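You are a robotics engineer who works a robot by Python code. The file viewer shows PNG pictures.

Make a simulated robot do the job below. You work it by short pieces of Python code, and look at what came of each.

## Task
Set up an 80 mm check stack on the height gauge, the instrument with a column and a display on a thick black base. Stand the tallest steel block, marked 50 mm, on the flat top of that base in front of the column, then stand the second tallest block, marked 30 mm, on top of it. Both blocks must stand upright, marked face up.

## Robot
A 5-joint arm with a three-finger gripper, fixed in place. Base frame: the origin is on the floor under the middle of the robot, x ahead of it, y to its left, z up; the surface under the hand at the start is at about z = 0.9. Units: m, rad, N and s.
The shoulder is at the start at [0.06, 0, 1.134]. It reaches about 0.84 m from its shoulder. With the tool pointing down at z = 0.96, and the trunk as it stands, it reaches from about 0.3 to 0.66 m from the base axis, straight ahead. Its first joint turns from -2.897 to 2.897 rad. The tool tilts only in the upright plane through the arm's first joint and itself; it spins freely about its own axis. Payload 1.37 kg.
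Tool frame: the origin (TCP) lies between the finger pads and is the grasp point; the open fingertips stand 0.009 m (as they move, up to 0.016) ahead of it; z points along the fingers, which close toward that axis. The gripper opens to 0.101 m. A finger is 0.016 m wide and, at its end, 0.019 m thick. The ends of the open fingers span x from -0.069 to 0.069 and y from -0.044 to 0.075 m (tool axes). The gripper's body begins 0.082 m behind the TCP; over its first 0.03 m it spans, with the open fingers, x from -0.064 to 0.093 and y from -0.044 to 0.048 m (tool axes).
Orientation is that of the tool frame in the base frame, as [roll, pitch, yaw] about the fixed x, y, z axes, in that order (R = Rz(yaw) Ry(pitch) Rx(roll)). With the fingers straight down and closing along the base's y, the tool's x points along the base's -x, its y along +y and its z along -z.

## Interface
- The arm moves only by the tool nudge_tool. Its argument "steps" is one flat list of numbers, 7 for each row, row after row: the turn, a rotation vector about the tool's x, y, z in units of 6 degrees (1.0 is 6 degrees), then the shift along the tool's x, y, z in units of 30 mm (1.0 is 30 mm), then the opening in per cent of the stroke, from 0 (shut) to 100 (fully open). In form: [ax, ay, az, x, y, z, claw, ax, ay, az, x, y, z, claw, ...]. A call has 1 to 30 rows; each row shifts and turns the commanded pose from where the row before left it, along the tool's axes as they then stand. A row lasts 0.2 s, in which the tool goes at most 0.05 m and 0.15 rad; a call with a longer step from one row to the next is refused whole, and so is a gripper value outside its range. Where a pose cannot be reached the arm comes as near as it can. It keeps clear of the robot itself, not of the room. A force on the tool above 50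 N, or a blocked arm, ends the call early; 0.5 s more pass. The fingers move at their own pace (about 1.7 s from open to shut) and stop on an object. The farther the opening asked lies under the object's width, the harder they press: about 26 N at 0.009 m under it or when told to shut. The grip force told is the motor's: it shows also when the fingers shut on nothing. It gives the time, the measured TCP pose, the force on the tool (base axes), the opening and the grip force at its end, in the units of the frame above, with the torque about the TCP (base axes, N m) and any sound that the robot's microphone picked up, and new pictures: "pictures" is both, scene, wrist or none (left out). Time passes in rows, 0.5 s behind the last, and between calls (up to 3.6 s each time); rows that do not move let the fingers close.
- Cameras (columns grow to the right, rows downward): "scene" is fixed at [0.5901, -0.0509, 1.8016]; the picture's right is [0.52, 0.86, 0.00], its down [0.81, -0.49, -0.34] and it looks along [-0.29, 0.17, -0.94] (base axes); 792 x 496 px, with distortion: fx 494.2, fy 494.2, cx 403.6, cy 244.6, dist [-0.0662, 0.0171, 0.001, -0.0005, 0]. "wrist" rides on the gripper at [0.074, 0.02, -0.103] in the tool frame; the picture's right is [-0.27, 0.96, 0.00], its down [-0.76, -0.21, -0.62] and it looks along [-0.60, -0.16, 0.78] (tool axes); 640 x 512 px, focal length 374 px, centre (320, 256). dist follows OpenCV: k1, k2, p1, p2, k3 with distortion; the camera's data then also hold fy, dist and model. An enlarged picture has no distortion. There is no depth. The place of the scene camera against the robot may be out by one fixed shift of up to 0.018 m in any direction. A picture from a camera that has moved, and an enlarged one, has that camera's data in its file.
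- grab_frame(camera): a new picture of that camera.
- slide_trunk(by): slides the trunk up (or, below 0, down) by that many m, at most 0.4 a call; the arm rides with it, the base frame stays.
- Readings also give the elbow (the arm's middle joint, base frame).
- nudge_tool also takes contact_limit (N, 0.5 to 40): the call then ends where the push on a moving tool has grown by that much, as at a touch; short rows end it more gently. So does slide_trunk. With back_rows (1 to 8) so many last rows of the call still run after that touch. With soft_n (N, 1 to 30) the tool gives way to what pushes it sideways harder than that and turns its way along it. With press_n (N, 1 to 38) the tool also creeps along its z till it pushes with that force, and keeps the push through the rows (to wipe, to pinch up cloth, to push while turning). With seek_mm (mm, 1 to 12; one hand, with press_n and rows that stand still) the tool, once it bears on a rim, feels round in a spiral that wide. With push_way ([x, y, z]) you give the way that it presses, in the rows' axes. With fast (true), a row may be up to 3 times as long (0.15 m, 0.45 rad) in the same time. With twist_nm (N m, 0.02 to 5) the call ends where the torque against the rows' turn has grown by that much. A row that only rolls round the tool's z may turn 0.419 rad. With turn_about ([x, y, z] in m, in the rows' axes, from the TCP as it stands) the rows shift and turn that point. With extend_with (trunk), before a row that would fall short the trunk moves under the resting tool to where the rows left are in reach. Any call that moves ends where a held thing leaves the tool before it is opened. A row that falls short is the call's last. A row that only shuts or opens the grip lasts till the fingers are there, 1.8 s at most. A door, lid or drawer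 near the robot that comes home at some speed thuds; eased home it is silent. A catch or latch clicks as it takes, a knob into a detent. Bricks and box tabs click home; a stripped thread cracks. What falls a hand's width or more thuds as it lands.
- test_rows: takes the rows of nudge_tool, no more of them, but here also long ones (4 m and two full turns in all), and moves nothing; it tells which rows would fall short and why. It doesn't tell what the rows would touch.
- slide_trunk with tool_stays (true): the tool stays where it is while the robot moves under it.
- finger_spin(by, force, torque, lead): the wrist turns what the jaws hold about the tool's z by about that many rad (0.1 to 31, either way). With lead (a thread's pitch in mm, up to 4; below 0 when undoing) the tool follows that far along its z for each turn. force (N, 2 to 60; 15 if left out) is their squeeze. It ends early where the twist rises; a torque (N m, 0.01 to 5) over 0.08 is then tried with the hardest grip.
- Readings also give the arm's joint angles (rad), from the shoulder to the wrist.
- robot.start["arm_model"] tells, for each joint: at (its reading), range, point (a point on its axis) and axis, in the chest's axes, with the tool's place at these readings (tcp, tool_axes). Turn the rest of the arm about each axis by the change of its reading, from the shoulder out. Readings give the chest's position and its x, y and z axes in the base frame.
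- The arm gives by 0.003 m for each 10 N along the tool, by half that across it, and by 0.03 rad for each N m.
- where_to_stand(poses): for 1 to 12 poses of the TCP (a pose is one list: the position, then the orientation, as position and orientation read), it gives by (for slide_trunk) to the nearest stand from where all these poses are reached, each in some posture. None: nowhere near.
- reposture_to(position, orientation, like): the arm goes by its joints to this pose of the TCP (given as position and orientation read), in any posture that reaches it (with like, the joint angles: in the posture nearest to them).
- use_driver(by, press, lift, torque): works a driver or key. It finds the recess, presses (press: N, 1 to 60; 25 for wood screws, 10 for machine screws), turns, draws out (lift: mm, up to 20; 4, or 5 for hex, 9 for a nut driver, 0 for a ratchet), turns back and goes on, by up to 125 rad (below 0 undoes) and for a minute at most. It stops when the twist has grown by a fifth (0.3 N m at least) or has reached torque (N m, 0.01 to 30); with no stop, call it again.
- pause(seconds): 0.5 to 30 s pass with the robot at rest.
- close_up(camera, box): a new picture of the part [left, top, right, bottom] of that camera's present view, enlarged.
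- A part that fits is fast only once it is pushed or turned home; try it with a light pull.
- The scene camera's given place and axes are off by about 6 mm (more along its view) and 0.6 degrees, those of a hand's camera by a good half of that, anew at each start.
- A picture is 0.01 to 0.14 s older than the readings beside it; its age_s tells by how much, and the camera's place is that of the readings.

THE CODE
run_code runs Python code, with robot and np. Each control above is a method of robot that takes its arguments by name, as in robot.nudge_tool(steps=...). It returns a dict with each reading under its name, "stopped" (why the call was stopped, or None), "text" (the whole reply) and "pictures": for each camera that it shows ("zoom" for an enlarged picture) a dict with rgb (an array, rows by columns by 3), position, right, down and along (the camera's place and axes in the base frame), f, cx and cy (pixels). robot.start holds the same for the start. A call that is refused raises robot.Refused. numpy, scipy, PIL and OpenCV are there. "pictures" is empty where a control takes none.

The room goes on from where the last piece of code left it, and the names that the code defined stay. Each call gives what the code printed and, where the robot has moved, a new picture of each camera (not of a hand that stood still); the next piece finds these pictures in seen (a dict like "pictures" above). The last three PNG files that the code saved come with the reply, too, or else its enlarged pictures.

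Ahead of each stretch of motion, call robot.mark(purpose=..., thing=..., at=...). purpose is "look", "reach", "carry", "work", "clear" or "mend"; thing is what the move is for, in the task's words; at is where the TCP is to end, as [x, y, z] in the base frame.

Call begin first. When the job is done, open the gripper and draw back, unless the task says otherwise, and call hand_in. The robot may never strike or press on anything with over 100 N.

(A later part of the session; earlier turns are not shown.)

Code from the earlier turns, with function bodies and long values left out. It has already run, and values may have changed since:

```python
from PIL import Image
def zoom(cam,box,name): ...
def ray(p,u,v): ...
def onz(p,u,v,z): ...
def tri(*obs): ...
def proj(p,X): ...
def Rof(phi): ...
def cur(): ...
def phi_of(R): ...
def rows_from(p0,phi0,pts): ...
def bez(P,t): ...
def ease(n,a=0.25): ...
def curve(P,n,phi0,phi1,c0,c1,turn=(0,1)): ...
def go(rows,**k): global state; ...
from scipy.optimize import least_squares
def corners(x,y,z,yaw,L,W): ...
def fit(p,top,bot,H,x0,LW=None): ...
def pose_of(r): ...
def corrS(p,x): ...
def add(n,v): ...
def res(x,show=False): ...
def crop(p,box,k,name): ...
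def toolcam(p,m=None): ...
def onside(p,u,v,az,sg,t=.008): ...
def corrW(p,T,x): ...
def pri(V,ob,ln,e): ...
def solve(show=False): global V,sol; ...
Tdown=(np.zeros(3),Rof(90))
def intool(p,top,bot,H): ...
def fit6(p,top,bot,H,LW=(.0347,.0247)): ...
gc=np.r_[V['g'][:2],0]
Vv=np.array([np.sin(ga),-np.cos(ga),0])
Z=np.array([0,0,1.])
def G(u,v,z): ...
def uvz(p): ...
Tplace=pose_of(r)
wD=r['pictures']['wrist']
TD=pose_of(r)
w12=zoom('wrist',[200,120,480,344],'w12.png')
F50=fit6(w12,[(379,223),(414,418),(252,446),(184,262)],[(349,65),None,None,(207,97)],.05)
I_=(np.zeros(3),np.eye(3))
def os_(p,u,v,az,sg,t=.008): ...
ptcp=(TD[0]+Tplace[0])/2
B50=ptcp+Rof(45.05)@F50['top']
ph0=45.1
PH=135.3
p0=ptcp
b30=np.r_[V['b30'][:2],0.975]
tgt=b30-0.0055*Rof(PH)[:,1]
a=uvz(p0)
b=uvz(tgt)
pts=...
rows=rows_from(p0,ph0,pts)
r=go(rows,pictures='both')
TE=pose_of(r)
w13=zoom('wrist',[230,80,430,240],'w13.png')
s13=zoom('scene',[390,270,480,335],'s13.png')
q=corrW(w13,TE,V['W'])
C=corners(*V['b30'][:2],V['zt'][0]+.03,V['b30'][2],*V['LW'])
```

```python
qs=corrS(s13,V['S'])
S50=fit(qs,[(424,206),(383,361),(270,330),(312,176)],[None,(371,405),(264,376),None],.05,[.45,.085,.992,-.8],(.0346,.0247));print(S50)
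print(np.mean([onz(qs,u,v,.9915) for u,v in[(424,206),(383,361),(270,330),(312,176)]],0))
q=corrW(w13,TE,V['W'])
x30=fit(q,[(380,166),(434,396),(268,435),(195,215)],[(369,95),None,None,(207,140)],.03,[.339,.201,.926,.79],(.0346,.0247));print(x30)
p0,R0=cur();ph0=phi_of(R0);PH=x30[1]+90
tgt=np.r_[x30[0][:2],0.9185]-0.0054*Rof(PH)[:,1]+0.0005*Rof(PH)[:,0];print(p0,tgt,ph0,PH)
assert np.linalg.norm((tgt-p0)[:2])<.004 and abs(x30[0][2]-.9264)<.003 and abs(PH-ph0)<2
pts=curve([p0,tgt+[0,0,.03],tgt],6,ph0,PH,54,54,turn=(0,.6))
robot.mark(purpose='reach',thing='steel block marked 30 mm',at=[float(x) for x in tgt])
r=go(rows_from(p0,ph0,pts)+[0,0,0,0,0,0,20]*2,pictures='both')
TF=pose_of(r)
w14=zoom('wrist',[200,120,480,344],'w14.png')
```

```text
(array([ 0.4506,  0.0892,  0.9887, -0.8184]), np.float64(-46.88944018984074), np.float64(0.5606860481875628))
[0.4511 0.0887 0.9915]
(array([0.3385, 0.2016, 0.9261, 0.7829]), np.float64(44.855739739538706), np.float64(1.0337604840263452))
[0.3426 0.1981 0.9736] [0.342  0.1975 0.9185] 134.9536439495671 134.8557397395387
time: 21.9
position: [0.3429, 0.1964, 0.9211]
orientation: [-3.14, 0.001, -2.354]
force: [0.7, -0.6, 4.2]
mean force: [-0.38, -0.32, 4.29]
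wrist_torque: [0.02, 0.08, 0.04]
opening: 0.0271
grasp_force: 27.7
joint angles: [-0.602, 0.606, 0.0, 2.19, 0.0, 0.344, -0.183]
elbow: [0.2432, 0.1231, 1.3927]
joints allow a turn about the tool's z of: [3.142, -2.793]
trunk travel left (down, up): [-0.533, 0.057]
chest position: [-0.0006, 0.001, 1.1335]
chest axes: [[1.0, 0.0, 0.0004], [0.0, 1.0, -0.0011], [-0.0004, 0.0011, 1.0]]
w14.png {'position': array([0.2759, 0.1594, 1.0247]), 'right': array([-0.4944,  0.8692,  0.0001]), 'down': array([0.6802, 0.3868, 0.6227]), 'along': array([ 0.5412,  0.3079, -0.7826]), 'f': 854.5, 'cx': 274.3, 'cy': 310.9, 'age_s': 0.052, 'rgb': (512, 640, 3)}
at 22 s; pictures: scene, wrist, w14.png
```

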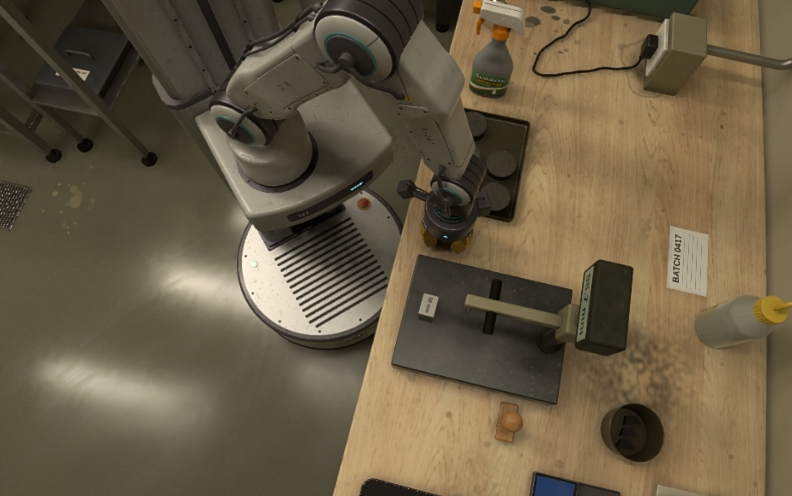

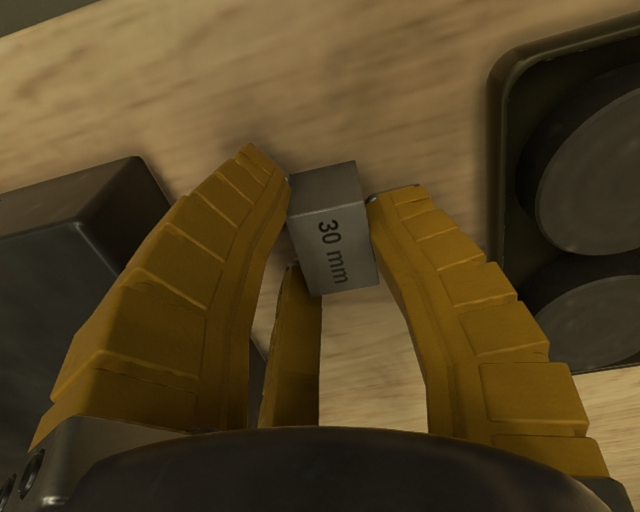

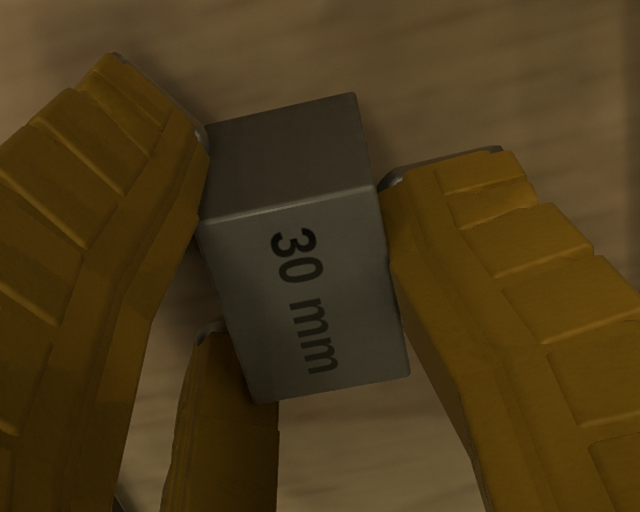

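```python
F30=fit6(w14,[(375,183),(410,376),(254,405),(192,224)],[(355,91),None,None,(206,126)],.03);print(F30)
p0,R0=cur();ph0=135.0;p0=p0-[0,0,.0013]
PH=42.95+F30['rot_deg'][2]
tgt=B50+[0,0,.016]-Rof(PH)@F30['bottom'];print(PH,tgt,uvz(tgt))
a=uvz(p0);b=uvz(tgt)
pts=curve([p0,p0+.09*Z,G(a[0]-.005,a[1],1.06),G(-.115,-.04,1.07),G(b[0],b[1],1.075),tgt],18,ph0,PH,20,20,turn=(.05,.92))
for q in pts:print(uvz(q[0]),round(q[1],1))
rows=rows_from(p0,ph0,pts)
print(np.abs(np.array(rows).reshape(-1,7)).max(0))
print(robot.test_rows(steps=rows+[0,0,0,0,0,.7,20])['text'])
```

```text
{'top': array([-0.0016,  0.0054, -0.0052]), 'bottom': array([-0.0019,  0.0051,  0.0248]), 'rot_deg': array([ 0.5825, -0.468 ,  2.1369]), 'err': np.float64(1.6)}
45.08687154480529 [0.445  0.0831 1.0327] [-0.1082 -0.0014  1.0327]
[-0.1001 -0.1537  0.922 ] 135.0
[-0.1001 -0.1537  0.9285] 135.0
[-0.1002 -0.1536  0.9395] 132.5
[-0.1004 -0.1531  0.9547] 126.6
[-0.101  -0.1512  0.9743] 119.0
[-0.1019 -0.147   0.9935] 111.4
[-0.1031 -0.1394  1.0115] 103.7
[-0.1046 -0.1279  1.0273] 96.1
[-0.1061 -0.113   1.0401] 88.5
[-0.1074 -0.096   1.0497] 80.9
[-0.1085 -0.0776  1.0565] 73.2
[-0.1093 -0.0584  1.0607] 65.6
[-0.1097 -0.0388  1.0621] 58.0
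[-0.1095 -0.0194  1.0593] 50.4
[-0.1088 -0.0067  1.0512] 45.1
[-0.1084 -0.0022  1.0414] 45.1
[-0.1082 -0.0014  1.0349] 45.1
[-0.1082 -0.0014  1.0327] 45.1
[ 0.      0.      1.2707  0.6314  0.4239  0.652  20.    ]
every row is in reach
at 22 s; pictures: scene, wrist
```

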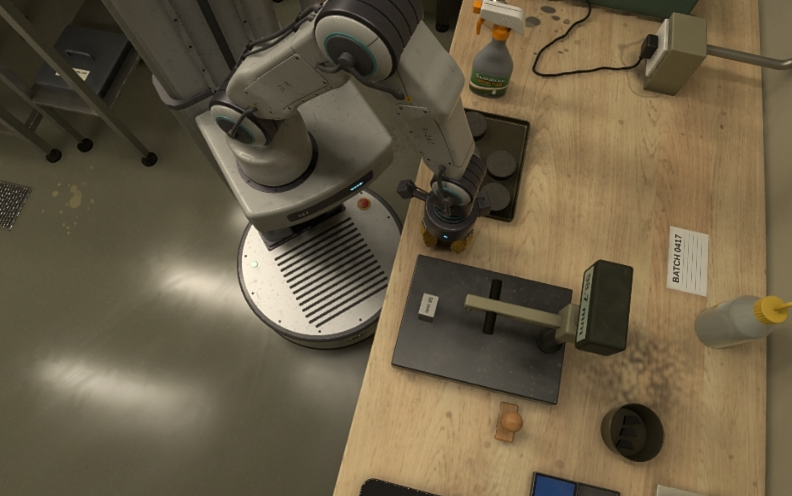

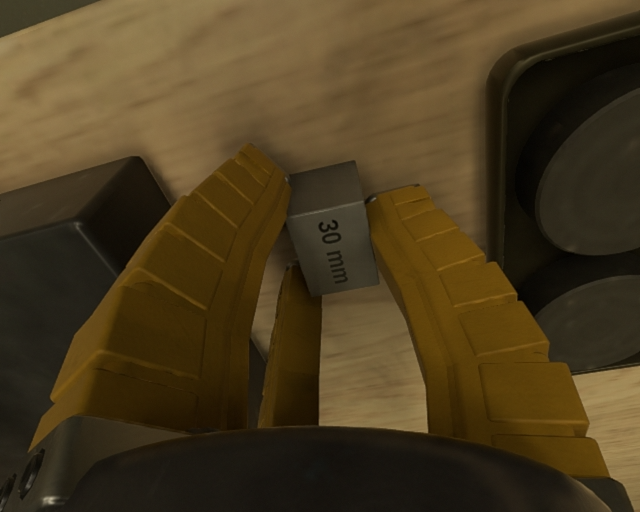

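```python
robot.mark(purpose='carry',thing='steel block marked 30 mm',at=[float(tgt[0]),float(tgt[1]),1.0167])
r=go(rows,pictures='both');print(tgt)
TG=pose_of(r)
w15=zoom('wrist',[230,80,430,310],'w15.png')
a=np.clip(255*(w15['rgb']/255.)**.6*1.3,0,255).astype(np.uint8);Image.fromarray(a).save('w15.png')
w16=zoom('wrist',[260,85,390,189],'w16.png')
a=np.clip(255*(w16['rgb']/255.)**.6*1.3,0,255).astype(np.uint8);Image.fromarray(a).save('w16.png')
```

```text
time: 26.0
position: [0.4447, 0.0827, 1.033]
orientation: [-3.139, -0.002, 2.354]
force: [0.2, -0.4, -1.8]
wrist_torque: [0.0, -0.02, 0.01]
opening: 0.0266
grasp_force: 27.1
joint angles: [-0.209, 0.45, 0.0, 1.874, 0.0, 0.819, 0.995]
elbow: [0.2318, 0.0346, 1.4212]
joints allow a turn about the tool's z of: [1.92, -3.84]
trunk travel left (down, up): [-0.533, 0.057]
chest position: [-0.0, 0.0008, 1.1335]
chest axes: [[1.0, 0.0, -0.0001], [0.0, 1.0, -0.0009], [0.0001, 0.0009, 1.0]]
[0.445  0.0831 1.0327]
w15.png {'position': array([0.4066, 0.1506, 1.1368]), 'right': array([ 0.8693,  0.4943, -0.0038]), 'down': array([ 0.39  , -0.6812,  0.6196]), 'along': array([ 0.3037, -0.5401, -0.7849]), 'f': 832.2, 'cx': 297.7, 'cy': 391.8, 'age_s': 0.039, 'rgb': (512, 640, 3)}
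w16.png {'position': array([0.4066, 0.1506, 1.1368]), 'right': array([ 0.8693,  0.4943, -0.0038]), 'down': array([ 0.39  , -0.6812,  0.6196]), 'along': array([ 0.3037, -0.5401, -0.7849]), 'f': 1840.4, 'cx': 295.4, 'cy': 841.8, 'age_s': 0.039, 'rgb': (512, 640, 3)}
at 26 s; pictures: scene, wrist, w15.png, w16.png
```

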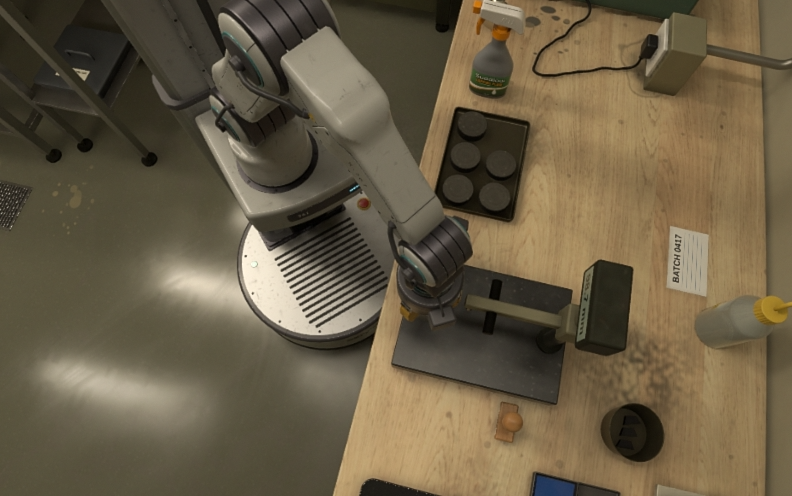

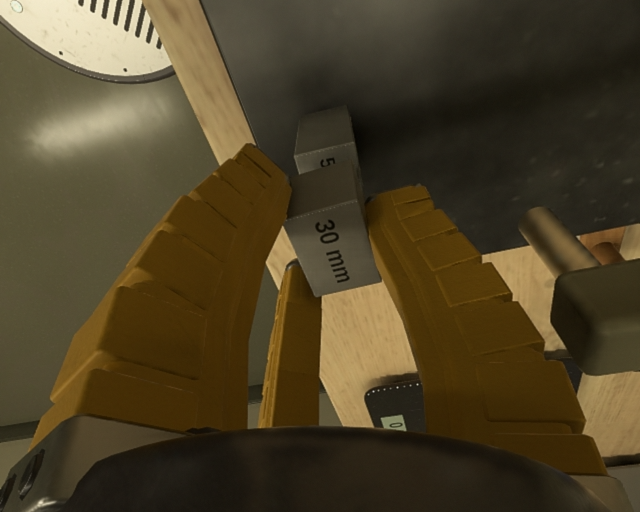

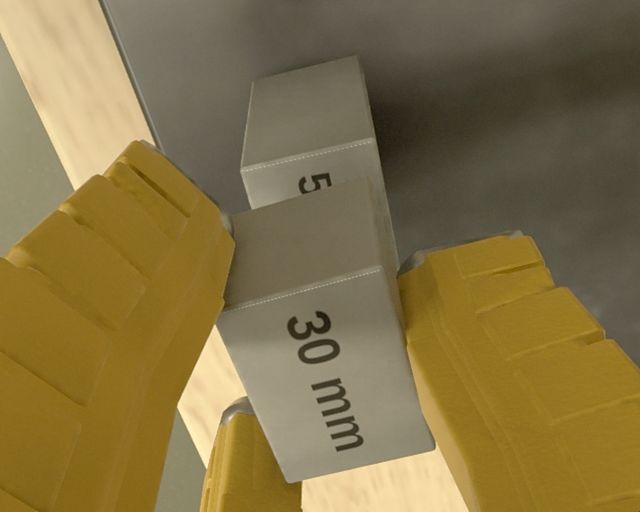

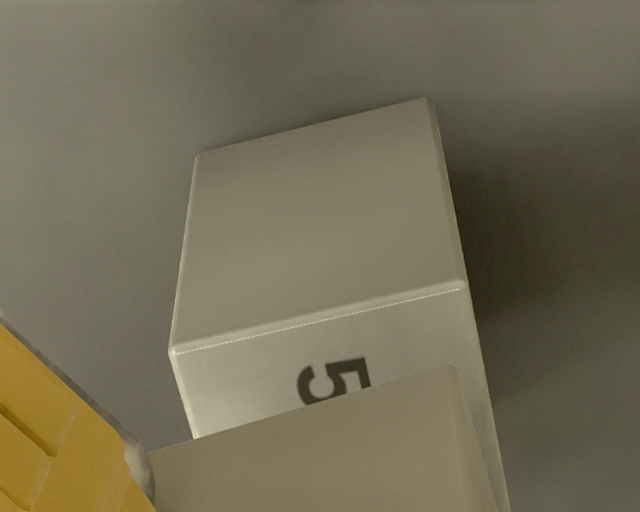

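```python
t30=[(384,264),(436,449),(289,485),(214,314)];b30_=[(369,175),None,None,None]
F30=fit6(w15,t30,b30_,.03);print(F30)
print(intool(w15,t30,b30_,.03))
q=corrW(w16,Tdown,V['W'])
x=fit(q,[(467,283),None,None,(168,351)],[(430,96),None,None,(195,154)],.05,[0,.005,-.04,0.],(.0347,.0247));print(x)
print(onz(q,467,283,-.041),onz(q,168,351,-.041),onz(q,509,510,-.041),onz(q,193,438,-.041))
w17=zoom('wrist',[265,150,405,305],'w17.png')
a=np.clip(255*(w17['rgb']/255.)**.6*1.3,0,255).astype(np.uint8);Image.fromarray(a).save('w17.png')
```

```text
{'top': array([-0.0021,  0.0054, -0.0044]), 'bottom': array([-0.0024,  0.0052,  0.0256]), 'rot_deg': array([ 0.4507, -0.4425, -2.0887]), 'err': np.float64(1.2)}
{'x': np.float64(-0.0021), 'y': np.float64(0.0054), 'top_above': np.float64(0.0045), 'yaw': np.float64(2.18), 'err': np.float64(2.1)}
(array([ 0.0014,  0.0062, -0.0399, -0.0366]), np.float64(-2.0955694877656916), np.float64(0.8437198266787505))
[-0.015   0.0192 -0.041 ] [-0.016  -0.0057 -0.041 ] [ 0.0058  0.0184 -0.041 ] [-0.008 -0.006 -0.041]
w17.png {'position': array([0.4066, 0.1506, 1.1368]), 'right': array([ 0.8693,  0.4943, -0.0038]), 'down': array([ 0.39  , -0.6812,  0.6196]), 'along': array([ 0.3037, -0.5401, -0.7849]), 'f': 1234.9, 'cx': 270.5, 'cy': 350.1, 'age_s': 0.039, 'rgb': (512, 640, 3)}
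at 26 s; pictures: w17.png
```

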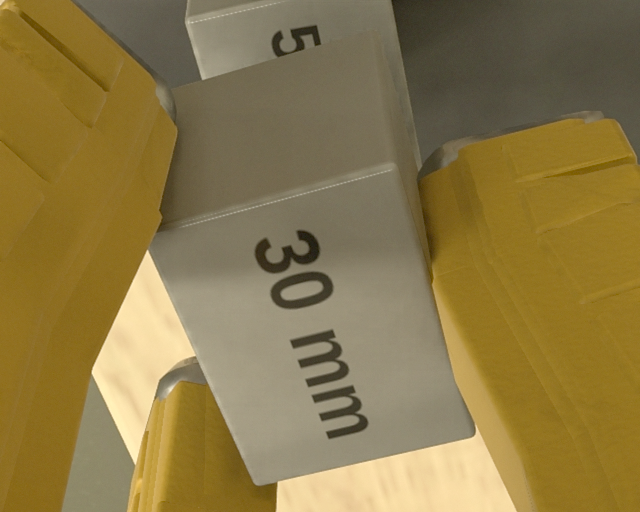

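```python
dz=[.003,.004,.003,.002]+[.001]*9
w=[.35,.4,.25]+[0]*10
rows=sum([[0,0,k*4.2/6,k*.0012/.03,k*.0010/.03,d/.03,20] for d,k in zip(dz,w)],[])
r=go(rows,contact_limit=3.0,pictures='both')
w18=zoom('wrist',[230,90,430,310],'w18.png')
a=np.clip(255*(w18['rgb']/255.)**.6*1.3,0,255).astype(np.uint8);Image.fromarray(a).save('w18.png')
```

```text
time: 28.5
position: [0.4433, 0.0854, 1.0174]
orientation: [-3.137, 0.0, 2.286]
force: [-0.2, -0.1, -1.9]
wrist_torque: [-0.03, 0.01, 0.02]
opening: 0.0239
grasp_force: 18.8
joint angles: [-0.215, 0.478, 0.0, 1.894, 0.0, 0.771, 1.07]
elbow: [0.2419, 0.039, 1.417]
joints allow a turn about the tool's z of: [1.92, -4.014]
trunk travel left (down, up): [-0.533, 0.057]
chest position: [-0.0001, 0.0008, 1.1335]
chest axes: [[1.0, 0.0, 0.0], [0.0, 1.0, -0.0009], [0.0, 0.0009, 1.0]]
stopped in row 10: the force on the tool changed by as much as was asked; the commanded pose now lies on the row's line, as far along as the tool got
w18.png {'position': array([0.4128, 0.1553, 1.1221]), 'right': array([ 0.9015,  0.4326, -0.0029]), 'down': array([ 0.3406, -0.7056,  0.6215]), 'along': array([ 0.2669, -0.5612, -0.7834]), 'f': 870.0, 'cx': 296.7, 'cy': 386.3, 'age_s': 0.052, 'rgb': (512, 640, 3)}
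at 28 s; pictures: scene, wrist, w18.png
```

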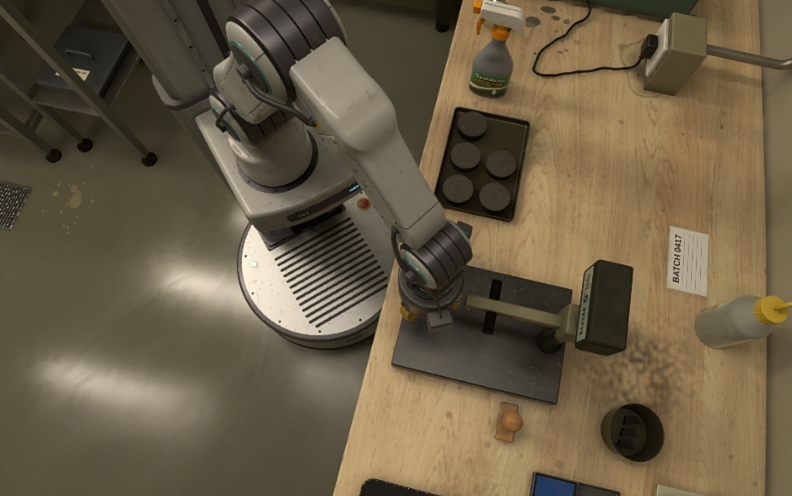

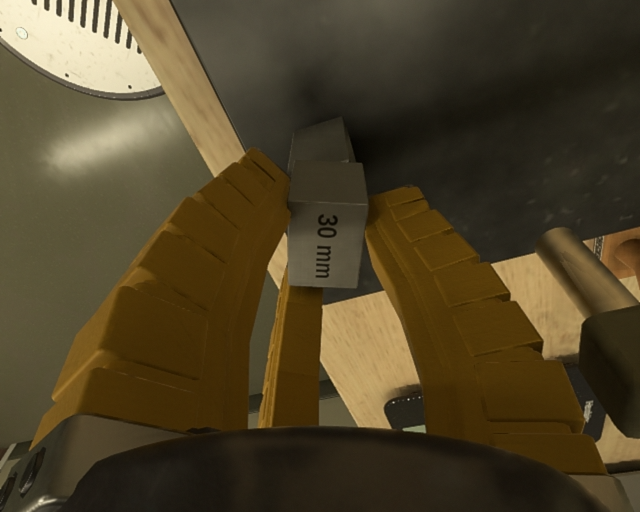

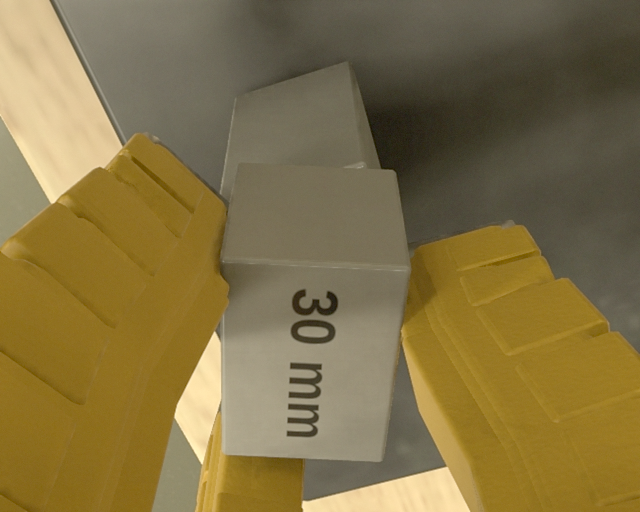

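```python
TH=pose_of(r)
t30=[(411,266),(383,462),(221,455),(221,259)];b30_=[(396,169),None,None,(239,163)]
F30=fit6(w18,t30,b30_,.03);print(F30)
print(intool(w18,t30,b30_,.03))
q=corrW(w18,Tdown,V['W'])
for z in(-.0745,-.0755):
    a=onz(q,348,61,z);b=onz(q,235,98,z);d=a-b;n=np.array([d[1],-d[0],0])/np.linalg.norm(d)
    print(np.linalg.norm(d),np.degrees(np.arctan2(n[1],n[0])),Tdown[1].T@((a+b)/2+n*.01735))
w19=zoom('wrist',[270,105,390,215],'w19.png')
a=np.clip(255*(w19['rgb']/255.)**.6*1.3,0,255).astype(np.uint8);Image.fromarray(a).save('w19.png')
w20=zoom('wrist',[240,140,430,330],'w20.png')
a=np.clip(255*(w20['rgb']/255.)**.6*1.3,0,255).astype(np.uint8);Image.fromarray(a).save('w20.png')
s20=zoom('scene',[390,270,490,345],'s20.png')
```

```text
{'top': array([ 0.0004,  0.0026, -0.0042]), 'bottom': array([0.0003, 0.0033, 0.0258]), 'rot_deg': array([-1.4241, -0.0934, 17.9628]), 'err': np.float64(2.0)}
{'x': np.float64(0.0004), 'y': np.float64(0.0027), 'top_above': np.float64(0.0042), 'yaw': np.float64(-18.58), 'err': np.float64(3.3)}
0.024156383451805666 2.5435581450754676 [-0.0023  0.0045  0.0745]
0.024292467461949897 2.5435581450754805 [-0.0026  0.0044  0.0755]
w19.png {'position': array([0.4128, 0.1553, 1.1221]), 'right': array([ 0.9015,  0.4326, -0.0029]), 'down': array([ 0.3406, -0.7056,  0.6215]), 'along': array([ 0.2669, -0.5612, -0.7834]), 'f': 1740.0, 'cx': 273.5, 'cy': 702.8, 'age_s': 0.052, 'rgb': (512, 640, 3)}
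w20.png {'position': array([0.4128, 0.1553, 1.1221]), 'right': array([ 0.9015,  0.4326, -0.0029]), 'down': array([ 0.3406, -0.7056,  0.6215]), 'along': array([ 0.2669, -0.5612, -0.7834]), 'f': 1007.4, 'cx': 279.6, 'cy': 312.6, 'age_s': 0.052, 'rgb': (512, 640, 3)}
s20.png {'position': array([ 0.5901, -0.0509,  1.8016]), 'right': array([0.5158, 0.8567, 0.    ]), 'down': array([ 0.8062, -0.4853, -0.3384]), 'along': array([-0.2899,  0.1745, -0.941 ]), 'f': 3263.6, 'cx': 154.1, 'cy': -167.7, 'age_s': 0.028, 'rgb': (498, 792, 3)}
at 28 s; pictures: w19.png, w20.png, s20.png
```

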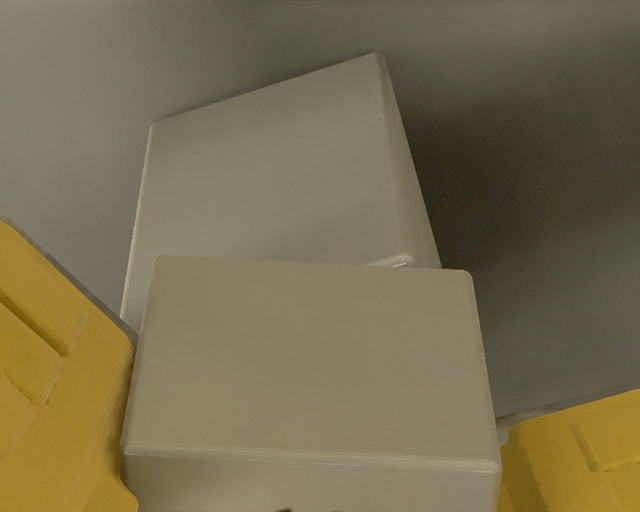

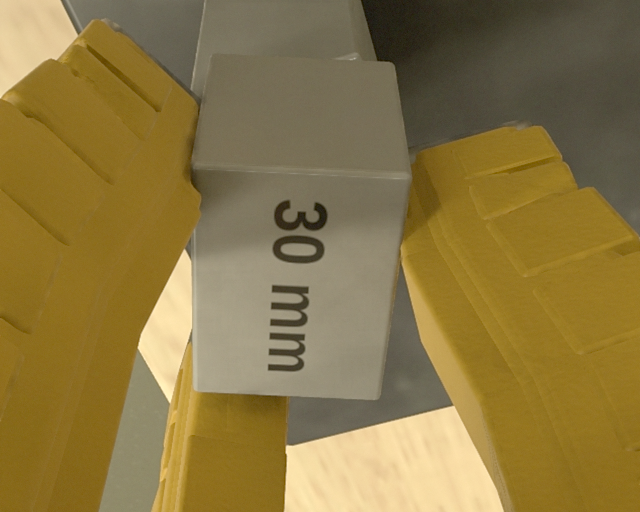

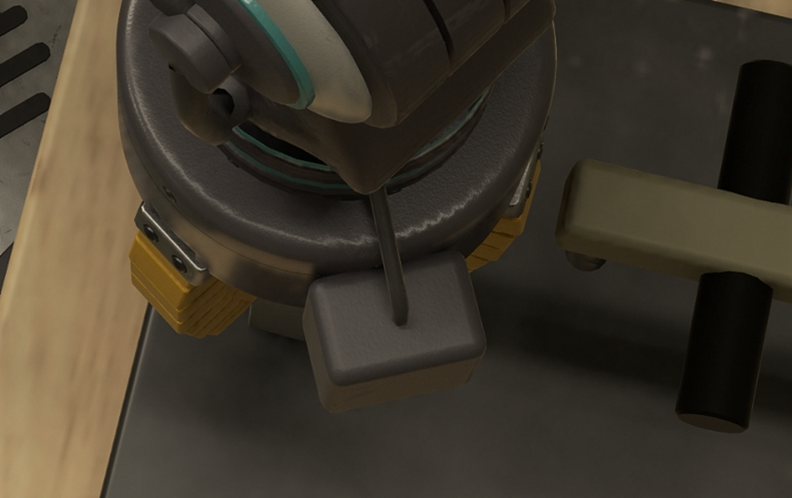

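```python
q=corrW(w19,Tdown,V['W'])
x=fit(q,[(413,261),None,None,None],[(381,51),None,None,(151,124)],.05,[0,.005,-.025,0.04],(.0347,.0247));print(x)
p0,R0=cur();ph0=phi_of(R0);dphi=20.5
c50t=np.array([-.0023,.0046,0]);c30t=np.array([.0003,.003,0])
pts=[]
for k,h in[(0,.002),(.2,.0025),(.5,.0025),(.8,.0025),(1,.002),(1,.001),(1,.0002),(1,-.0006),(1,-.0014),(1,-.0022),(1,-.003),(1,-.0038)]:
    c=p0+Rof(ph0)@(c30t+(c50t-c30t)*k);f=ph0+dphi*k
    pts.append((c-Rof(f)@c30t+h*Z,f,20))
robot.mark(purpose='mend',thing='steel block marked 30 mm',at=[float(v) for v in pts[6][0]])
r=go(rows_from(p0,ph0,pts),contact_limit=3.5,pictures='both')
w21=zoom('wrist',[230,90,430,310],'w21.png')
a=np.clip(255*(w21['rgb']/255.)**.6*1.3,0,255).astype(np.uint8);Image.fromarray(a).save('w21.png')
```

```text
(array([ 0.0024,  0.0044, -0.0248,  0.0291]), np.float64(1.6648123069030059), np.float64(1.5980872208235724))
time: 31.1
position: [0.4507, 0.0835, 1.0182]
orientation: [-3.14, -0.002, 2.64]
force: [-0.4, 0.4, -1.7]
wrist_torque: [-0.02, 0.01, 0.0]
opening: 0.0244
grasp_force: 17.1
joint angles: [-0.208, 0.489, 0.0, 1.876, 0.0, 0.78, 0.709]
elbow: [0.2444, 0.0384, 1.4168]
joints allow a turn about the tool's z of: [2.269, -3.665]
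trunk travel left (down, up): [-0.533, 0.057]
chest position: [-0.0, 0.0008, 1.1334]
chest axes: [[1.0, 0.0, -0.0001], [0.0, 1.0, -0.0009], [0.0001, 0.0009, 1.0]]
stopped in row 11: the force on the tool changed by as much as was asked; the commanded pose now lies on the row's line, as far along as the tool got
w21.png {'position': array([0.395 , 0.1385, 1.1227]), 'right': array([ 0.6956,  0.7184, -0.0032]), 'down': array([ 0.5655, -0.5447,  0.6192]), 'along': array([ 0.4431, -0.4326, -0.7852]), 'f': 870.0, 'cx': 296.7, 'cy': 386.3, 'age_s': 0.051, 'rgb': (512, 640, 3)}
at 31 s; pictures: scene, wrist, w21.png
```

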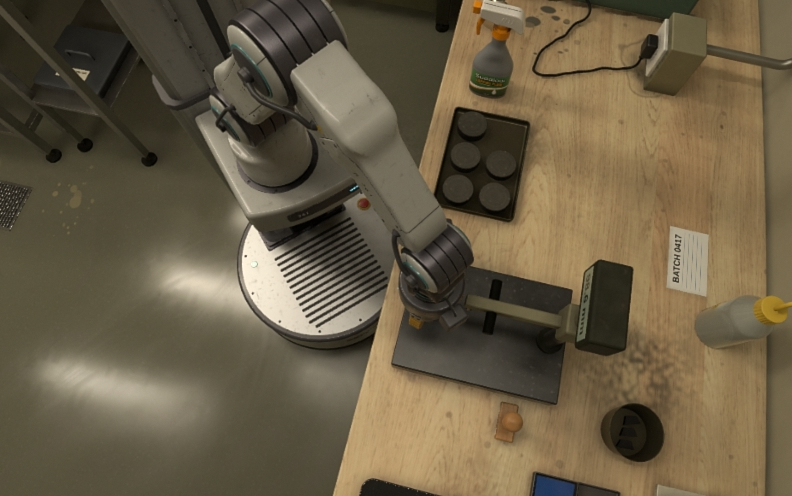

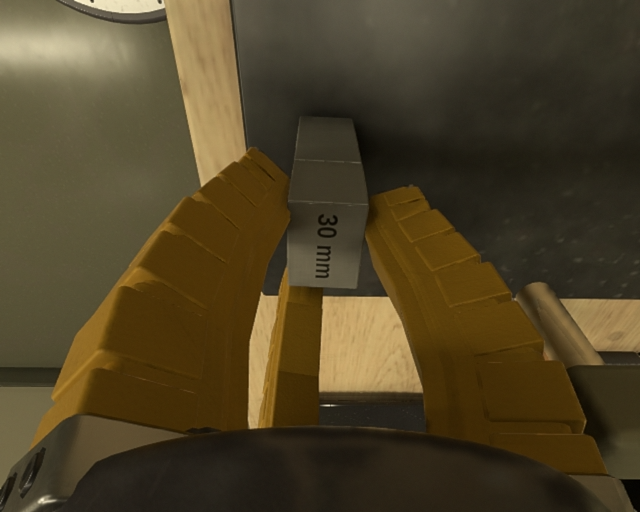

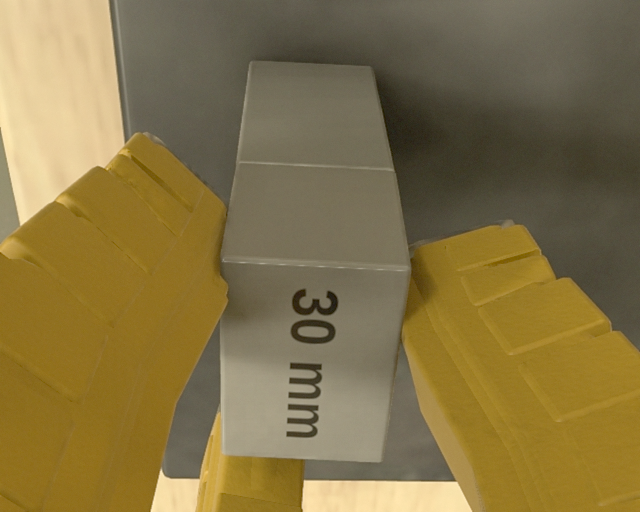

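```python
wI=r['pictures']['wrist'];TI=pose_of(r)
def onv(p,T,u,v,vv):
    o,d=ray(corrW(p,T,V['W']),u,v);return uvz(o+d*(vv-(o-gc)@Vv)/(d@Vv))
print([onv(wI,TG,*a) for a in[(558,277,-.008),(552,325,.008),(583,372,.008),(595,330,-.008),(520,222,0)]])
print(uvz(TI[0]),phi_of(TI[1]))
p0,R0=cur();ph0=phi_of(R0);a=uvz(p0)
tgt=G(-.135,-.04,1.16)
pts=curve([p0,G(a[0]-.004,a[1],1.06),G(a[0]-.02,a[1],1.11),tgt],9,ph0,ph0,48,48)
for q in pts:print(uvz(q[0]))
rows_up=rows_from(p0,ph0,pts);print(robot.test_rows(steps=rows_up)['text'])
```

```text
[array([-0.0524, -0.008 ,  1.0748]), array([-0.0522,  0.008 ,  1.0749]), array([-0.0521,  0.008 ,  1.0882]), array([-0.0529, -0.008 ,  1.0896]), array([-0.0472, -0.    ,  1.0431])]
[-0.1039  0.0024  1.0182] 61.26104041922782
[-0.1045  0.0024  1.0233]
[-0.1066  0.0022  1.0383]
[-0.1109  0.001   1.0608]
[-0.116  -0.0022  1.0828]
[-0.1214 -0.008   1.1043]
[-0.1266 -0.0166  1.1248]
[-0.1313 -0.0279  1.1441]
[-0.1341 -0.0368  1.1561]
[-0.135 -0.04   1.16 ]
every row is in reach
at 31 s; pictures: scene, wrist
```

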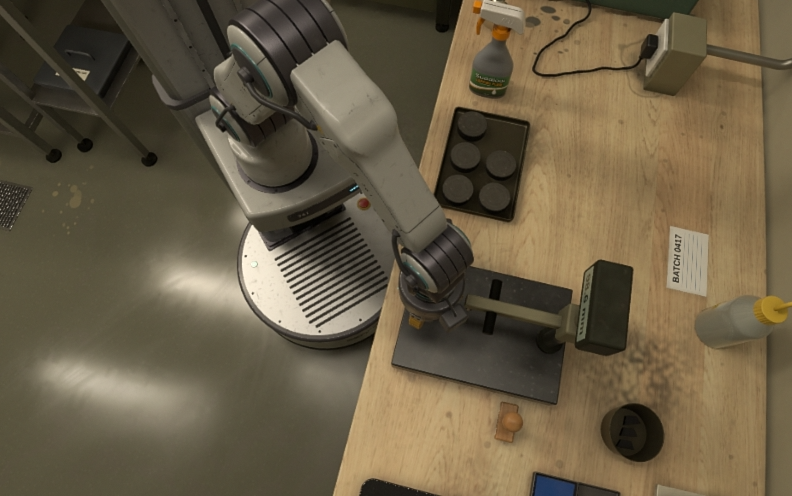

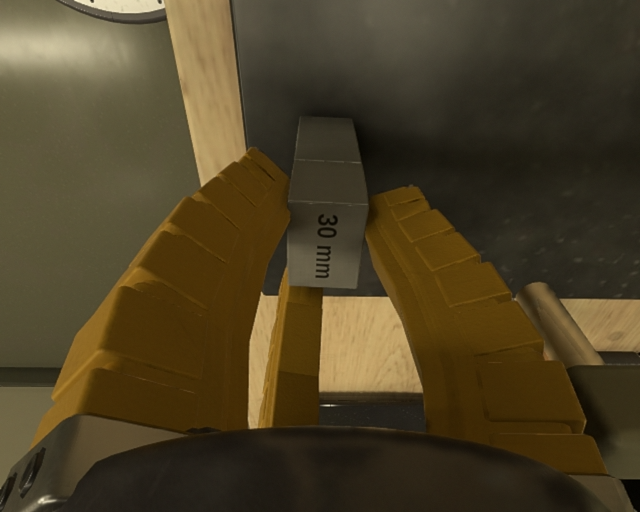

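```python
robot.mark(purpose='clear',thing='steel block marked 30 mm',at=[float(v) for v in tgt])
r=go([0,0,0,0,0,0,44],pictures='both')
w22=zoom('wrist',[200,90,480,330],'w22.png')
a=np.clip(255*(w22['rgb']/255.)**.6*1.3,0,255).astype(np.uint8);Image.fromarray(a).save('w22.png')
s22=zoom('scene',[390,270,490,345],'s22.png')
```

```text
time: 31.6
position: [0.4502, 0.0836, 1.0182]
orientation: [-3.14, -0.002, 2.64]
force: [-0.2, -0.1, 0.6]
mean force: [0.0, 0.25, -0.37]
wrist_torque: [0.02, -0.03, -0.06]
opening: 0.0434
grasp_force: 2.9
joint angles: [-0.209, 0.487, 0.0, 1.878, 0.0, 0.778, 0.709]
elbow: [0.2444, 0.0384, 1.4168]
joints allow a turn about the tool's z of: [2.269, -3.665]
trunk travel left (down, up): [-0.533, 0.057]
chest position: [-0.0001, 0.0008, 1.1335]
chest axes: [[1.0, 0.0, 0.0], [0.0, 1.0, -0.0009], [0.0, 0.0009, 1.0]]
w22.png {'position': array([0.3945, 0.1386, 1.1226]), 'right': array([ 0.6956,  0.7184, -0.003 ]), 'down': array([ 0.5654, -0.5448,  0.6193]), 'along': array([ 0.4433, -0.4325, -0.7851]), 'f': 797.5, 'cx': 277.3, 'cy': 354.1, 'age_s': 0.035, 'rgb': (512, 640, 3)}
s22.png {'position': array([ 0.5901, -0.0509,  1.8016]), 'right': array([0.5158, 0.8567, 0.    ]), 'down': array([ 0.8062, -0.4853, -0.3384]), 'along': array([-0.2899,  0.1745, -0.941 ]), 'f': 3263.6, 'cx': 154.1, 'cy': -167.7, 'age_s': 0.045, 'rgb': (498, 792, 3)}
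at 32 s; pictures: scene, wrist, w22.png, s22.png
```

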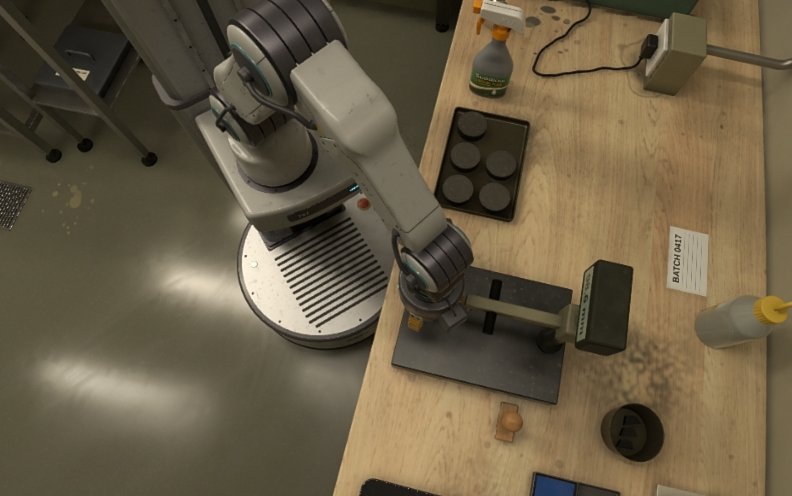

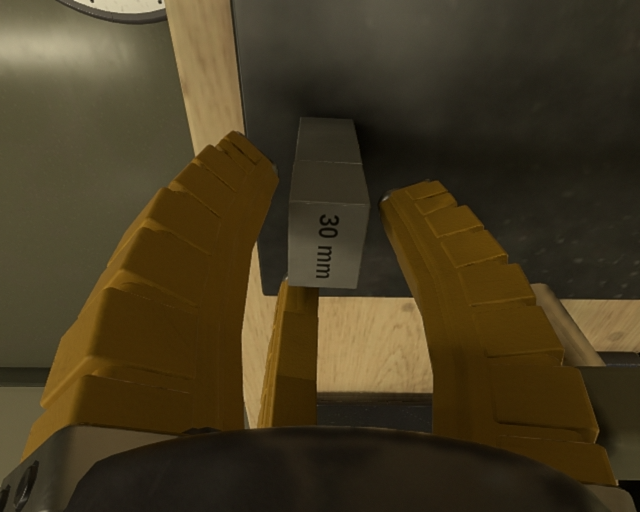

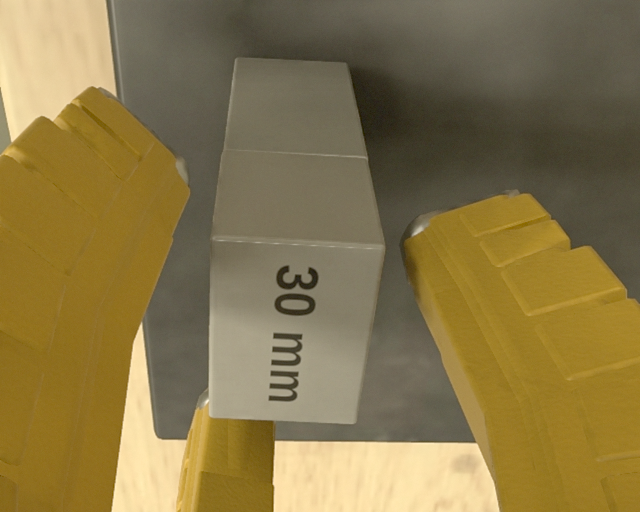

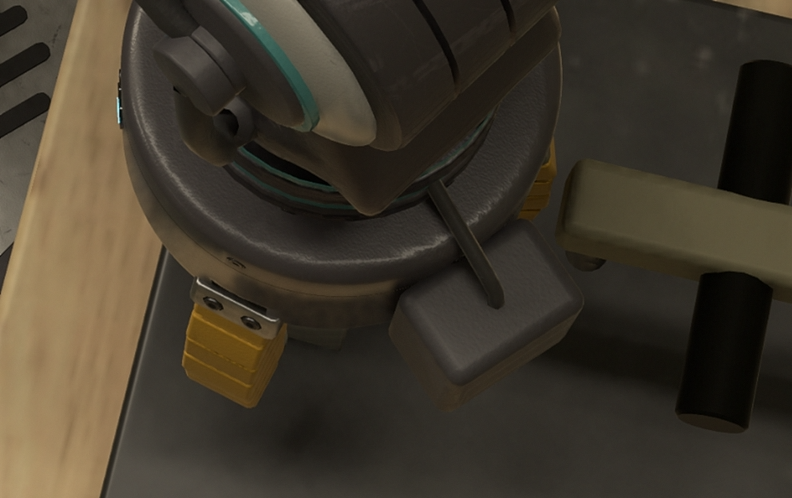

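```python
p0,R0=cur();ph0=phi_of(R0);a=uvz(p0)
pts=curve([p0,G(a[0]-.001,a[1],1.06),G(a[0]-.02,a[1],1.11),tgt],9,ph0,ph0,44,44)
pts=[(p,f,c) for (p,f,_),c in zip(pts,[44,44,44,44,44,60,80,95,100])]
for q in pts:print(uvz(q[0]),q[2])
r=go(rows_from(p0,ph0,pts),pictures='both')
s23=zoom('scene',[390,265,480,335],'s23.png')
s24=zoom('scene',[380,210,660,420],'s24.png')
TJ=pose_of(r);c=proj(r['pictures']['wrist'],B50)
w23=zoom('wrist',[int(c[0]-75),max(0,int(c[1]-60)),int(c[0]+75),max(0,int(c[1]-60))+120],'w23.png')
```

```text
[-0.1044  0.002   1.0233] 44
[-0.1059  0.0018  1.0384] 44
[-0.1099  0.0006  1.0609] 44
[-0.1151 -0.0026  1.0829] 44
[-0.1208 -0.0083  1.1043] 44
[-0.1263 -0.0168  1.1248] 60
[-0.1313 -0.028   1.1441] 80
[-0.1341 -0.0368  1.1561] 95
[-0.135 -0.04   1.16 ] 100
time: 33.9
position: [0.3975, 0.0905, 1.1592]
orientation: [3.138, 0.006, 2.642]
force: [-0.5, 0.6, 0.2]
wrist_torque: [0.01, -0.03, 0.0]
opening: 0.0982
grasp_force: 0.1
joint angles: [-0.26, 0.169, 0.0, 1.784, 0.0, 1.183, 0.761]
elbow: [0.149, 0.0253, 1.4637]
joints allow a turn about the tool's z of: [2.094, -3.665]
trunk travel left (down, up): [-0.533, 0.057]
chest position: [-0.0005, 0.0007, 1.1335]
chest axes: [[1.0, 0.0, 0.0003], [0.0, 1.0, -0.0009], [-0.0003, 0.0009, 1.0]]
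s23.png {'position': array([ 0.5901, -0.0509,  1.8016]), 'right': array([0.5158, 0.8567, 0.    ]), 'down': array([ 0.8062, -0.4853, -0.3384]), 'along': array([-0.2899,  0.1745, -0.941 ]), 'f': 3502.4, 'cx': 172.4, 'cy': -144.7, 'age_s': 0.024, 'rgb': (498, 792, 3)}
s24.png {'position': array([ 0.5901, -0.0509,  1.8016]), 'right': array([0.5158, 0.8567, 0.    ]), 'down': array([ 0.8062, -0.4853, -0.3384]), 'along': array([-0.2899,  0.1745, -0.941 ]), 'f': 1145.1, 'cx': 118.8, 'cy': 82.0, 'age_s': 0.024, 'rgb': (498, 792, 3)}
w23.png {'position': array([0.3426, 0.146 , 1.2638]), 'right': array([0.6935, 0.7204, 0.0052]), 'down': array([ 0.5604, -0.5441,  0.6243]), 'along': array([ 0.4526, -0.4301, -0.7811]), 'f': 1595.0, 'cx': 157.9, 'cy': 682.7, 'age_s': 0.048, 'rgb': (512, 640, 3)}
at 34 s; pictures: scene, wrist, s23.png, s24.png, w23.png
```

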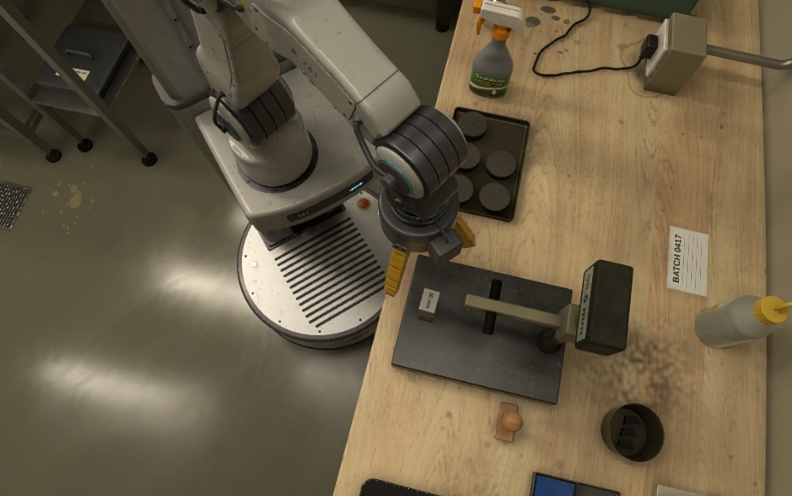

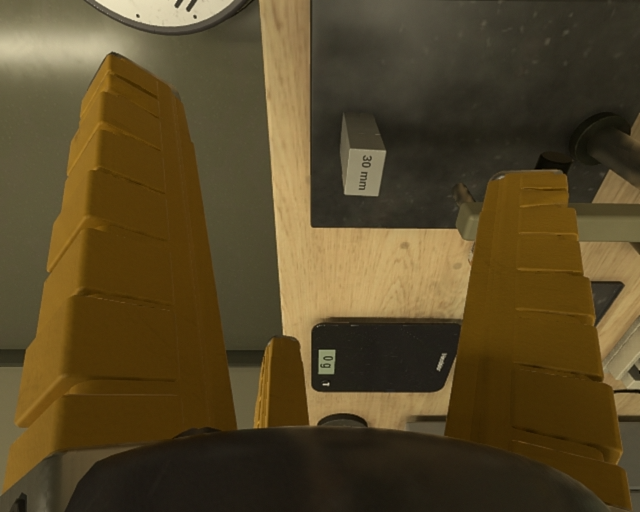

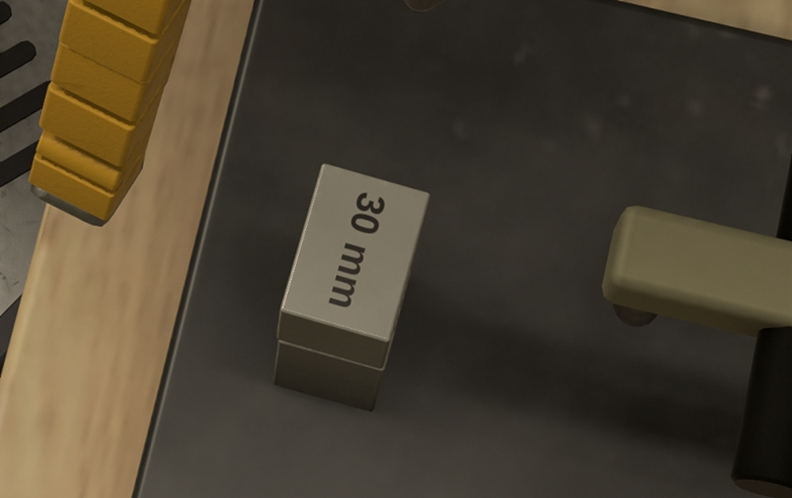

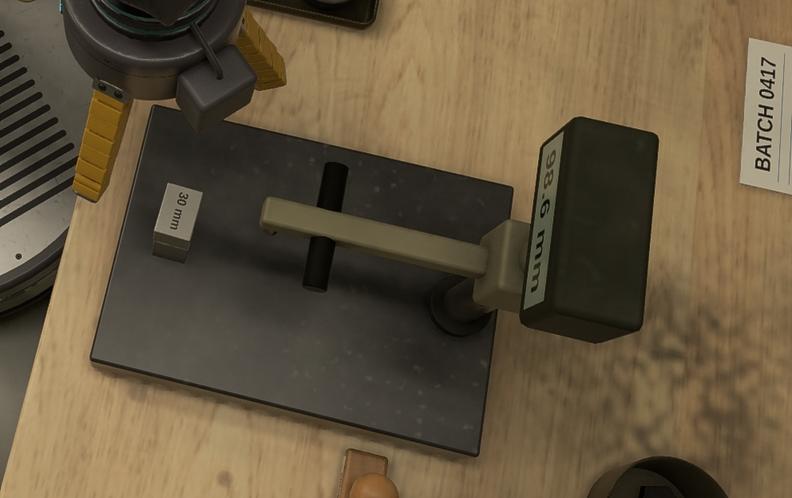

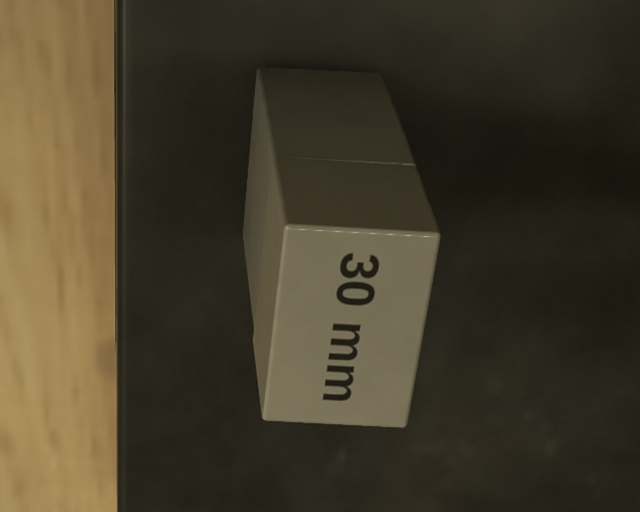

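```python
q=corrW(w23,TJ,V['W'])
tp=[(440,233),(406,428),(261,420),(286,225)];bt=[(380,72),None,(243,233),(257,68)]
def f(x):
    e=[]
    for c,t,b in zip(corners(*x[:4],.0347,.0247),tp,bt):
        e+=list(proj(q,c)-t)
        if b:e+=list(proj(q,c-[0,0,x[4]])-b)
    return e
s_=least_squares(f,[.45,.085,1.02,-.82,.08],x_scale=.01);print(s_.x,uvz(s_.x[:3]),np.abs(s_.fun).max())
```

```text
[ 0.4505  0.085   1.0192 -0.8278  0.0799] [-0.103   0.0012  1.0192] 2.26331883264686
at 34 s; pictures: none, as the robot has not moved
```

Request:
hand_in()

```text
Handed in.
```

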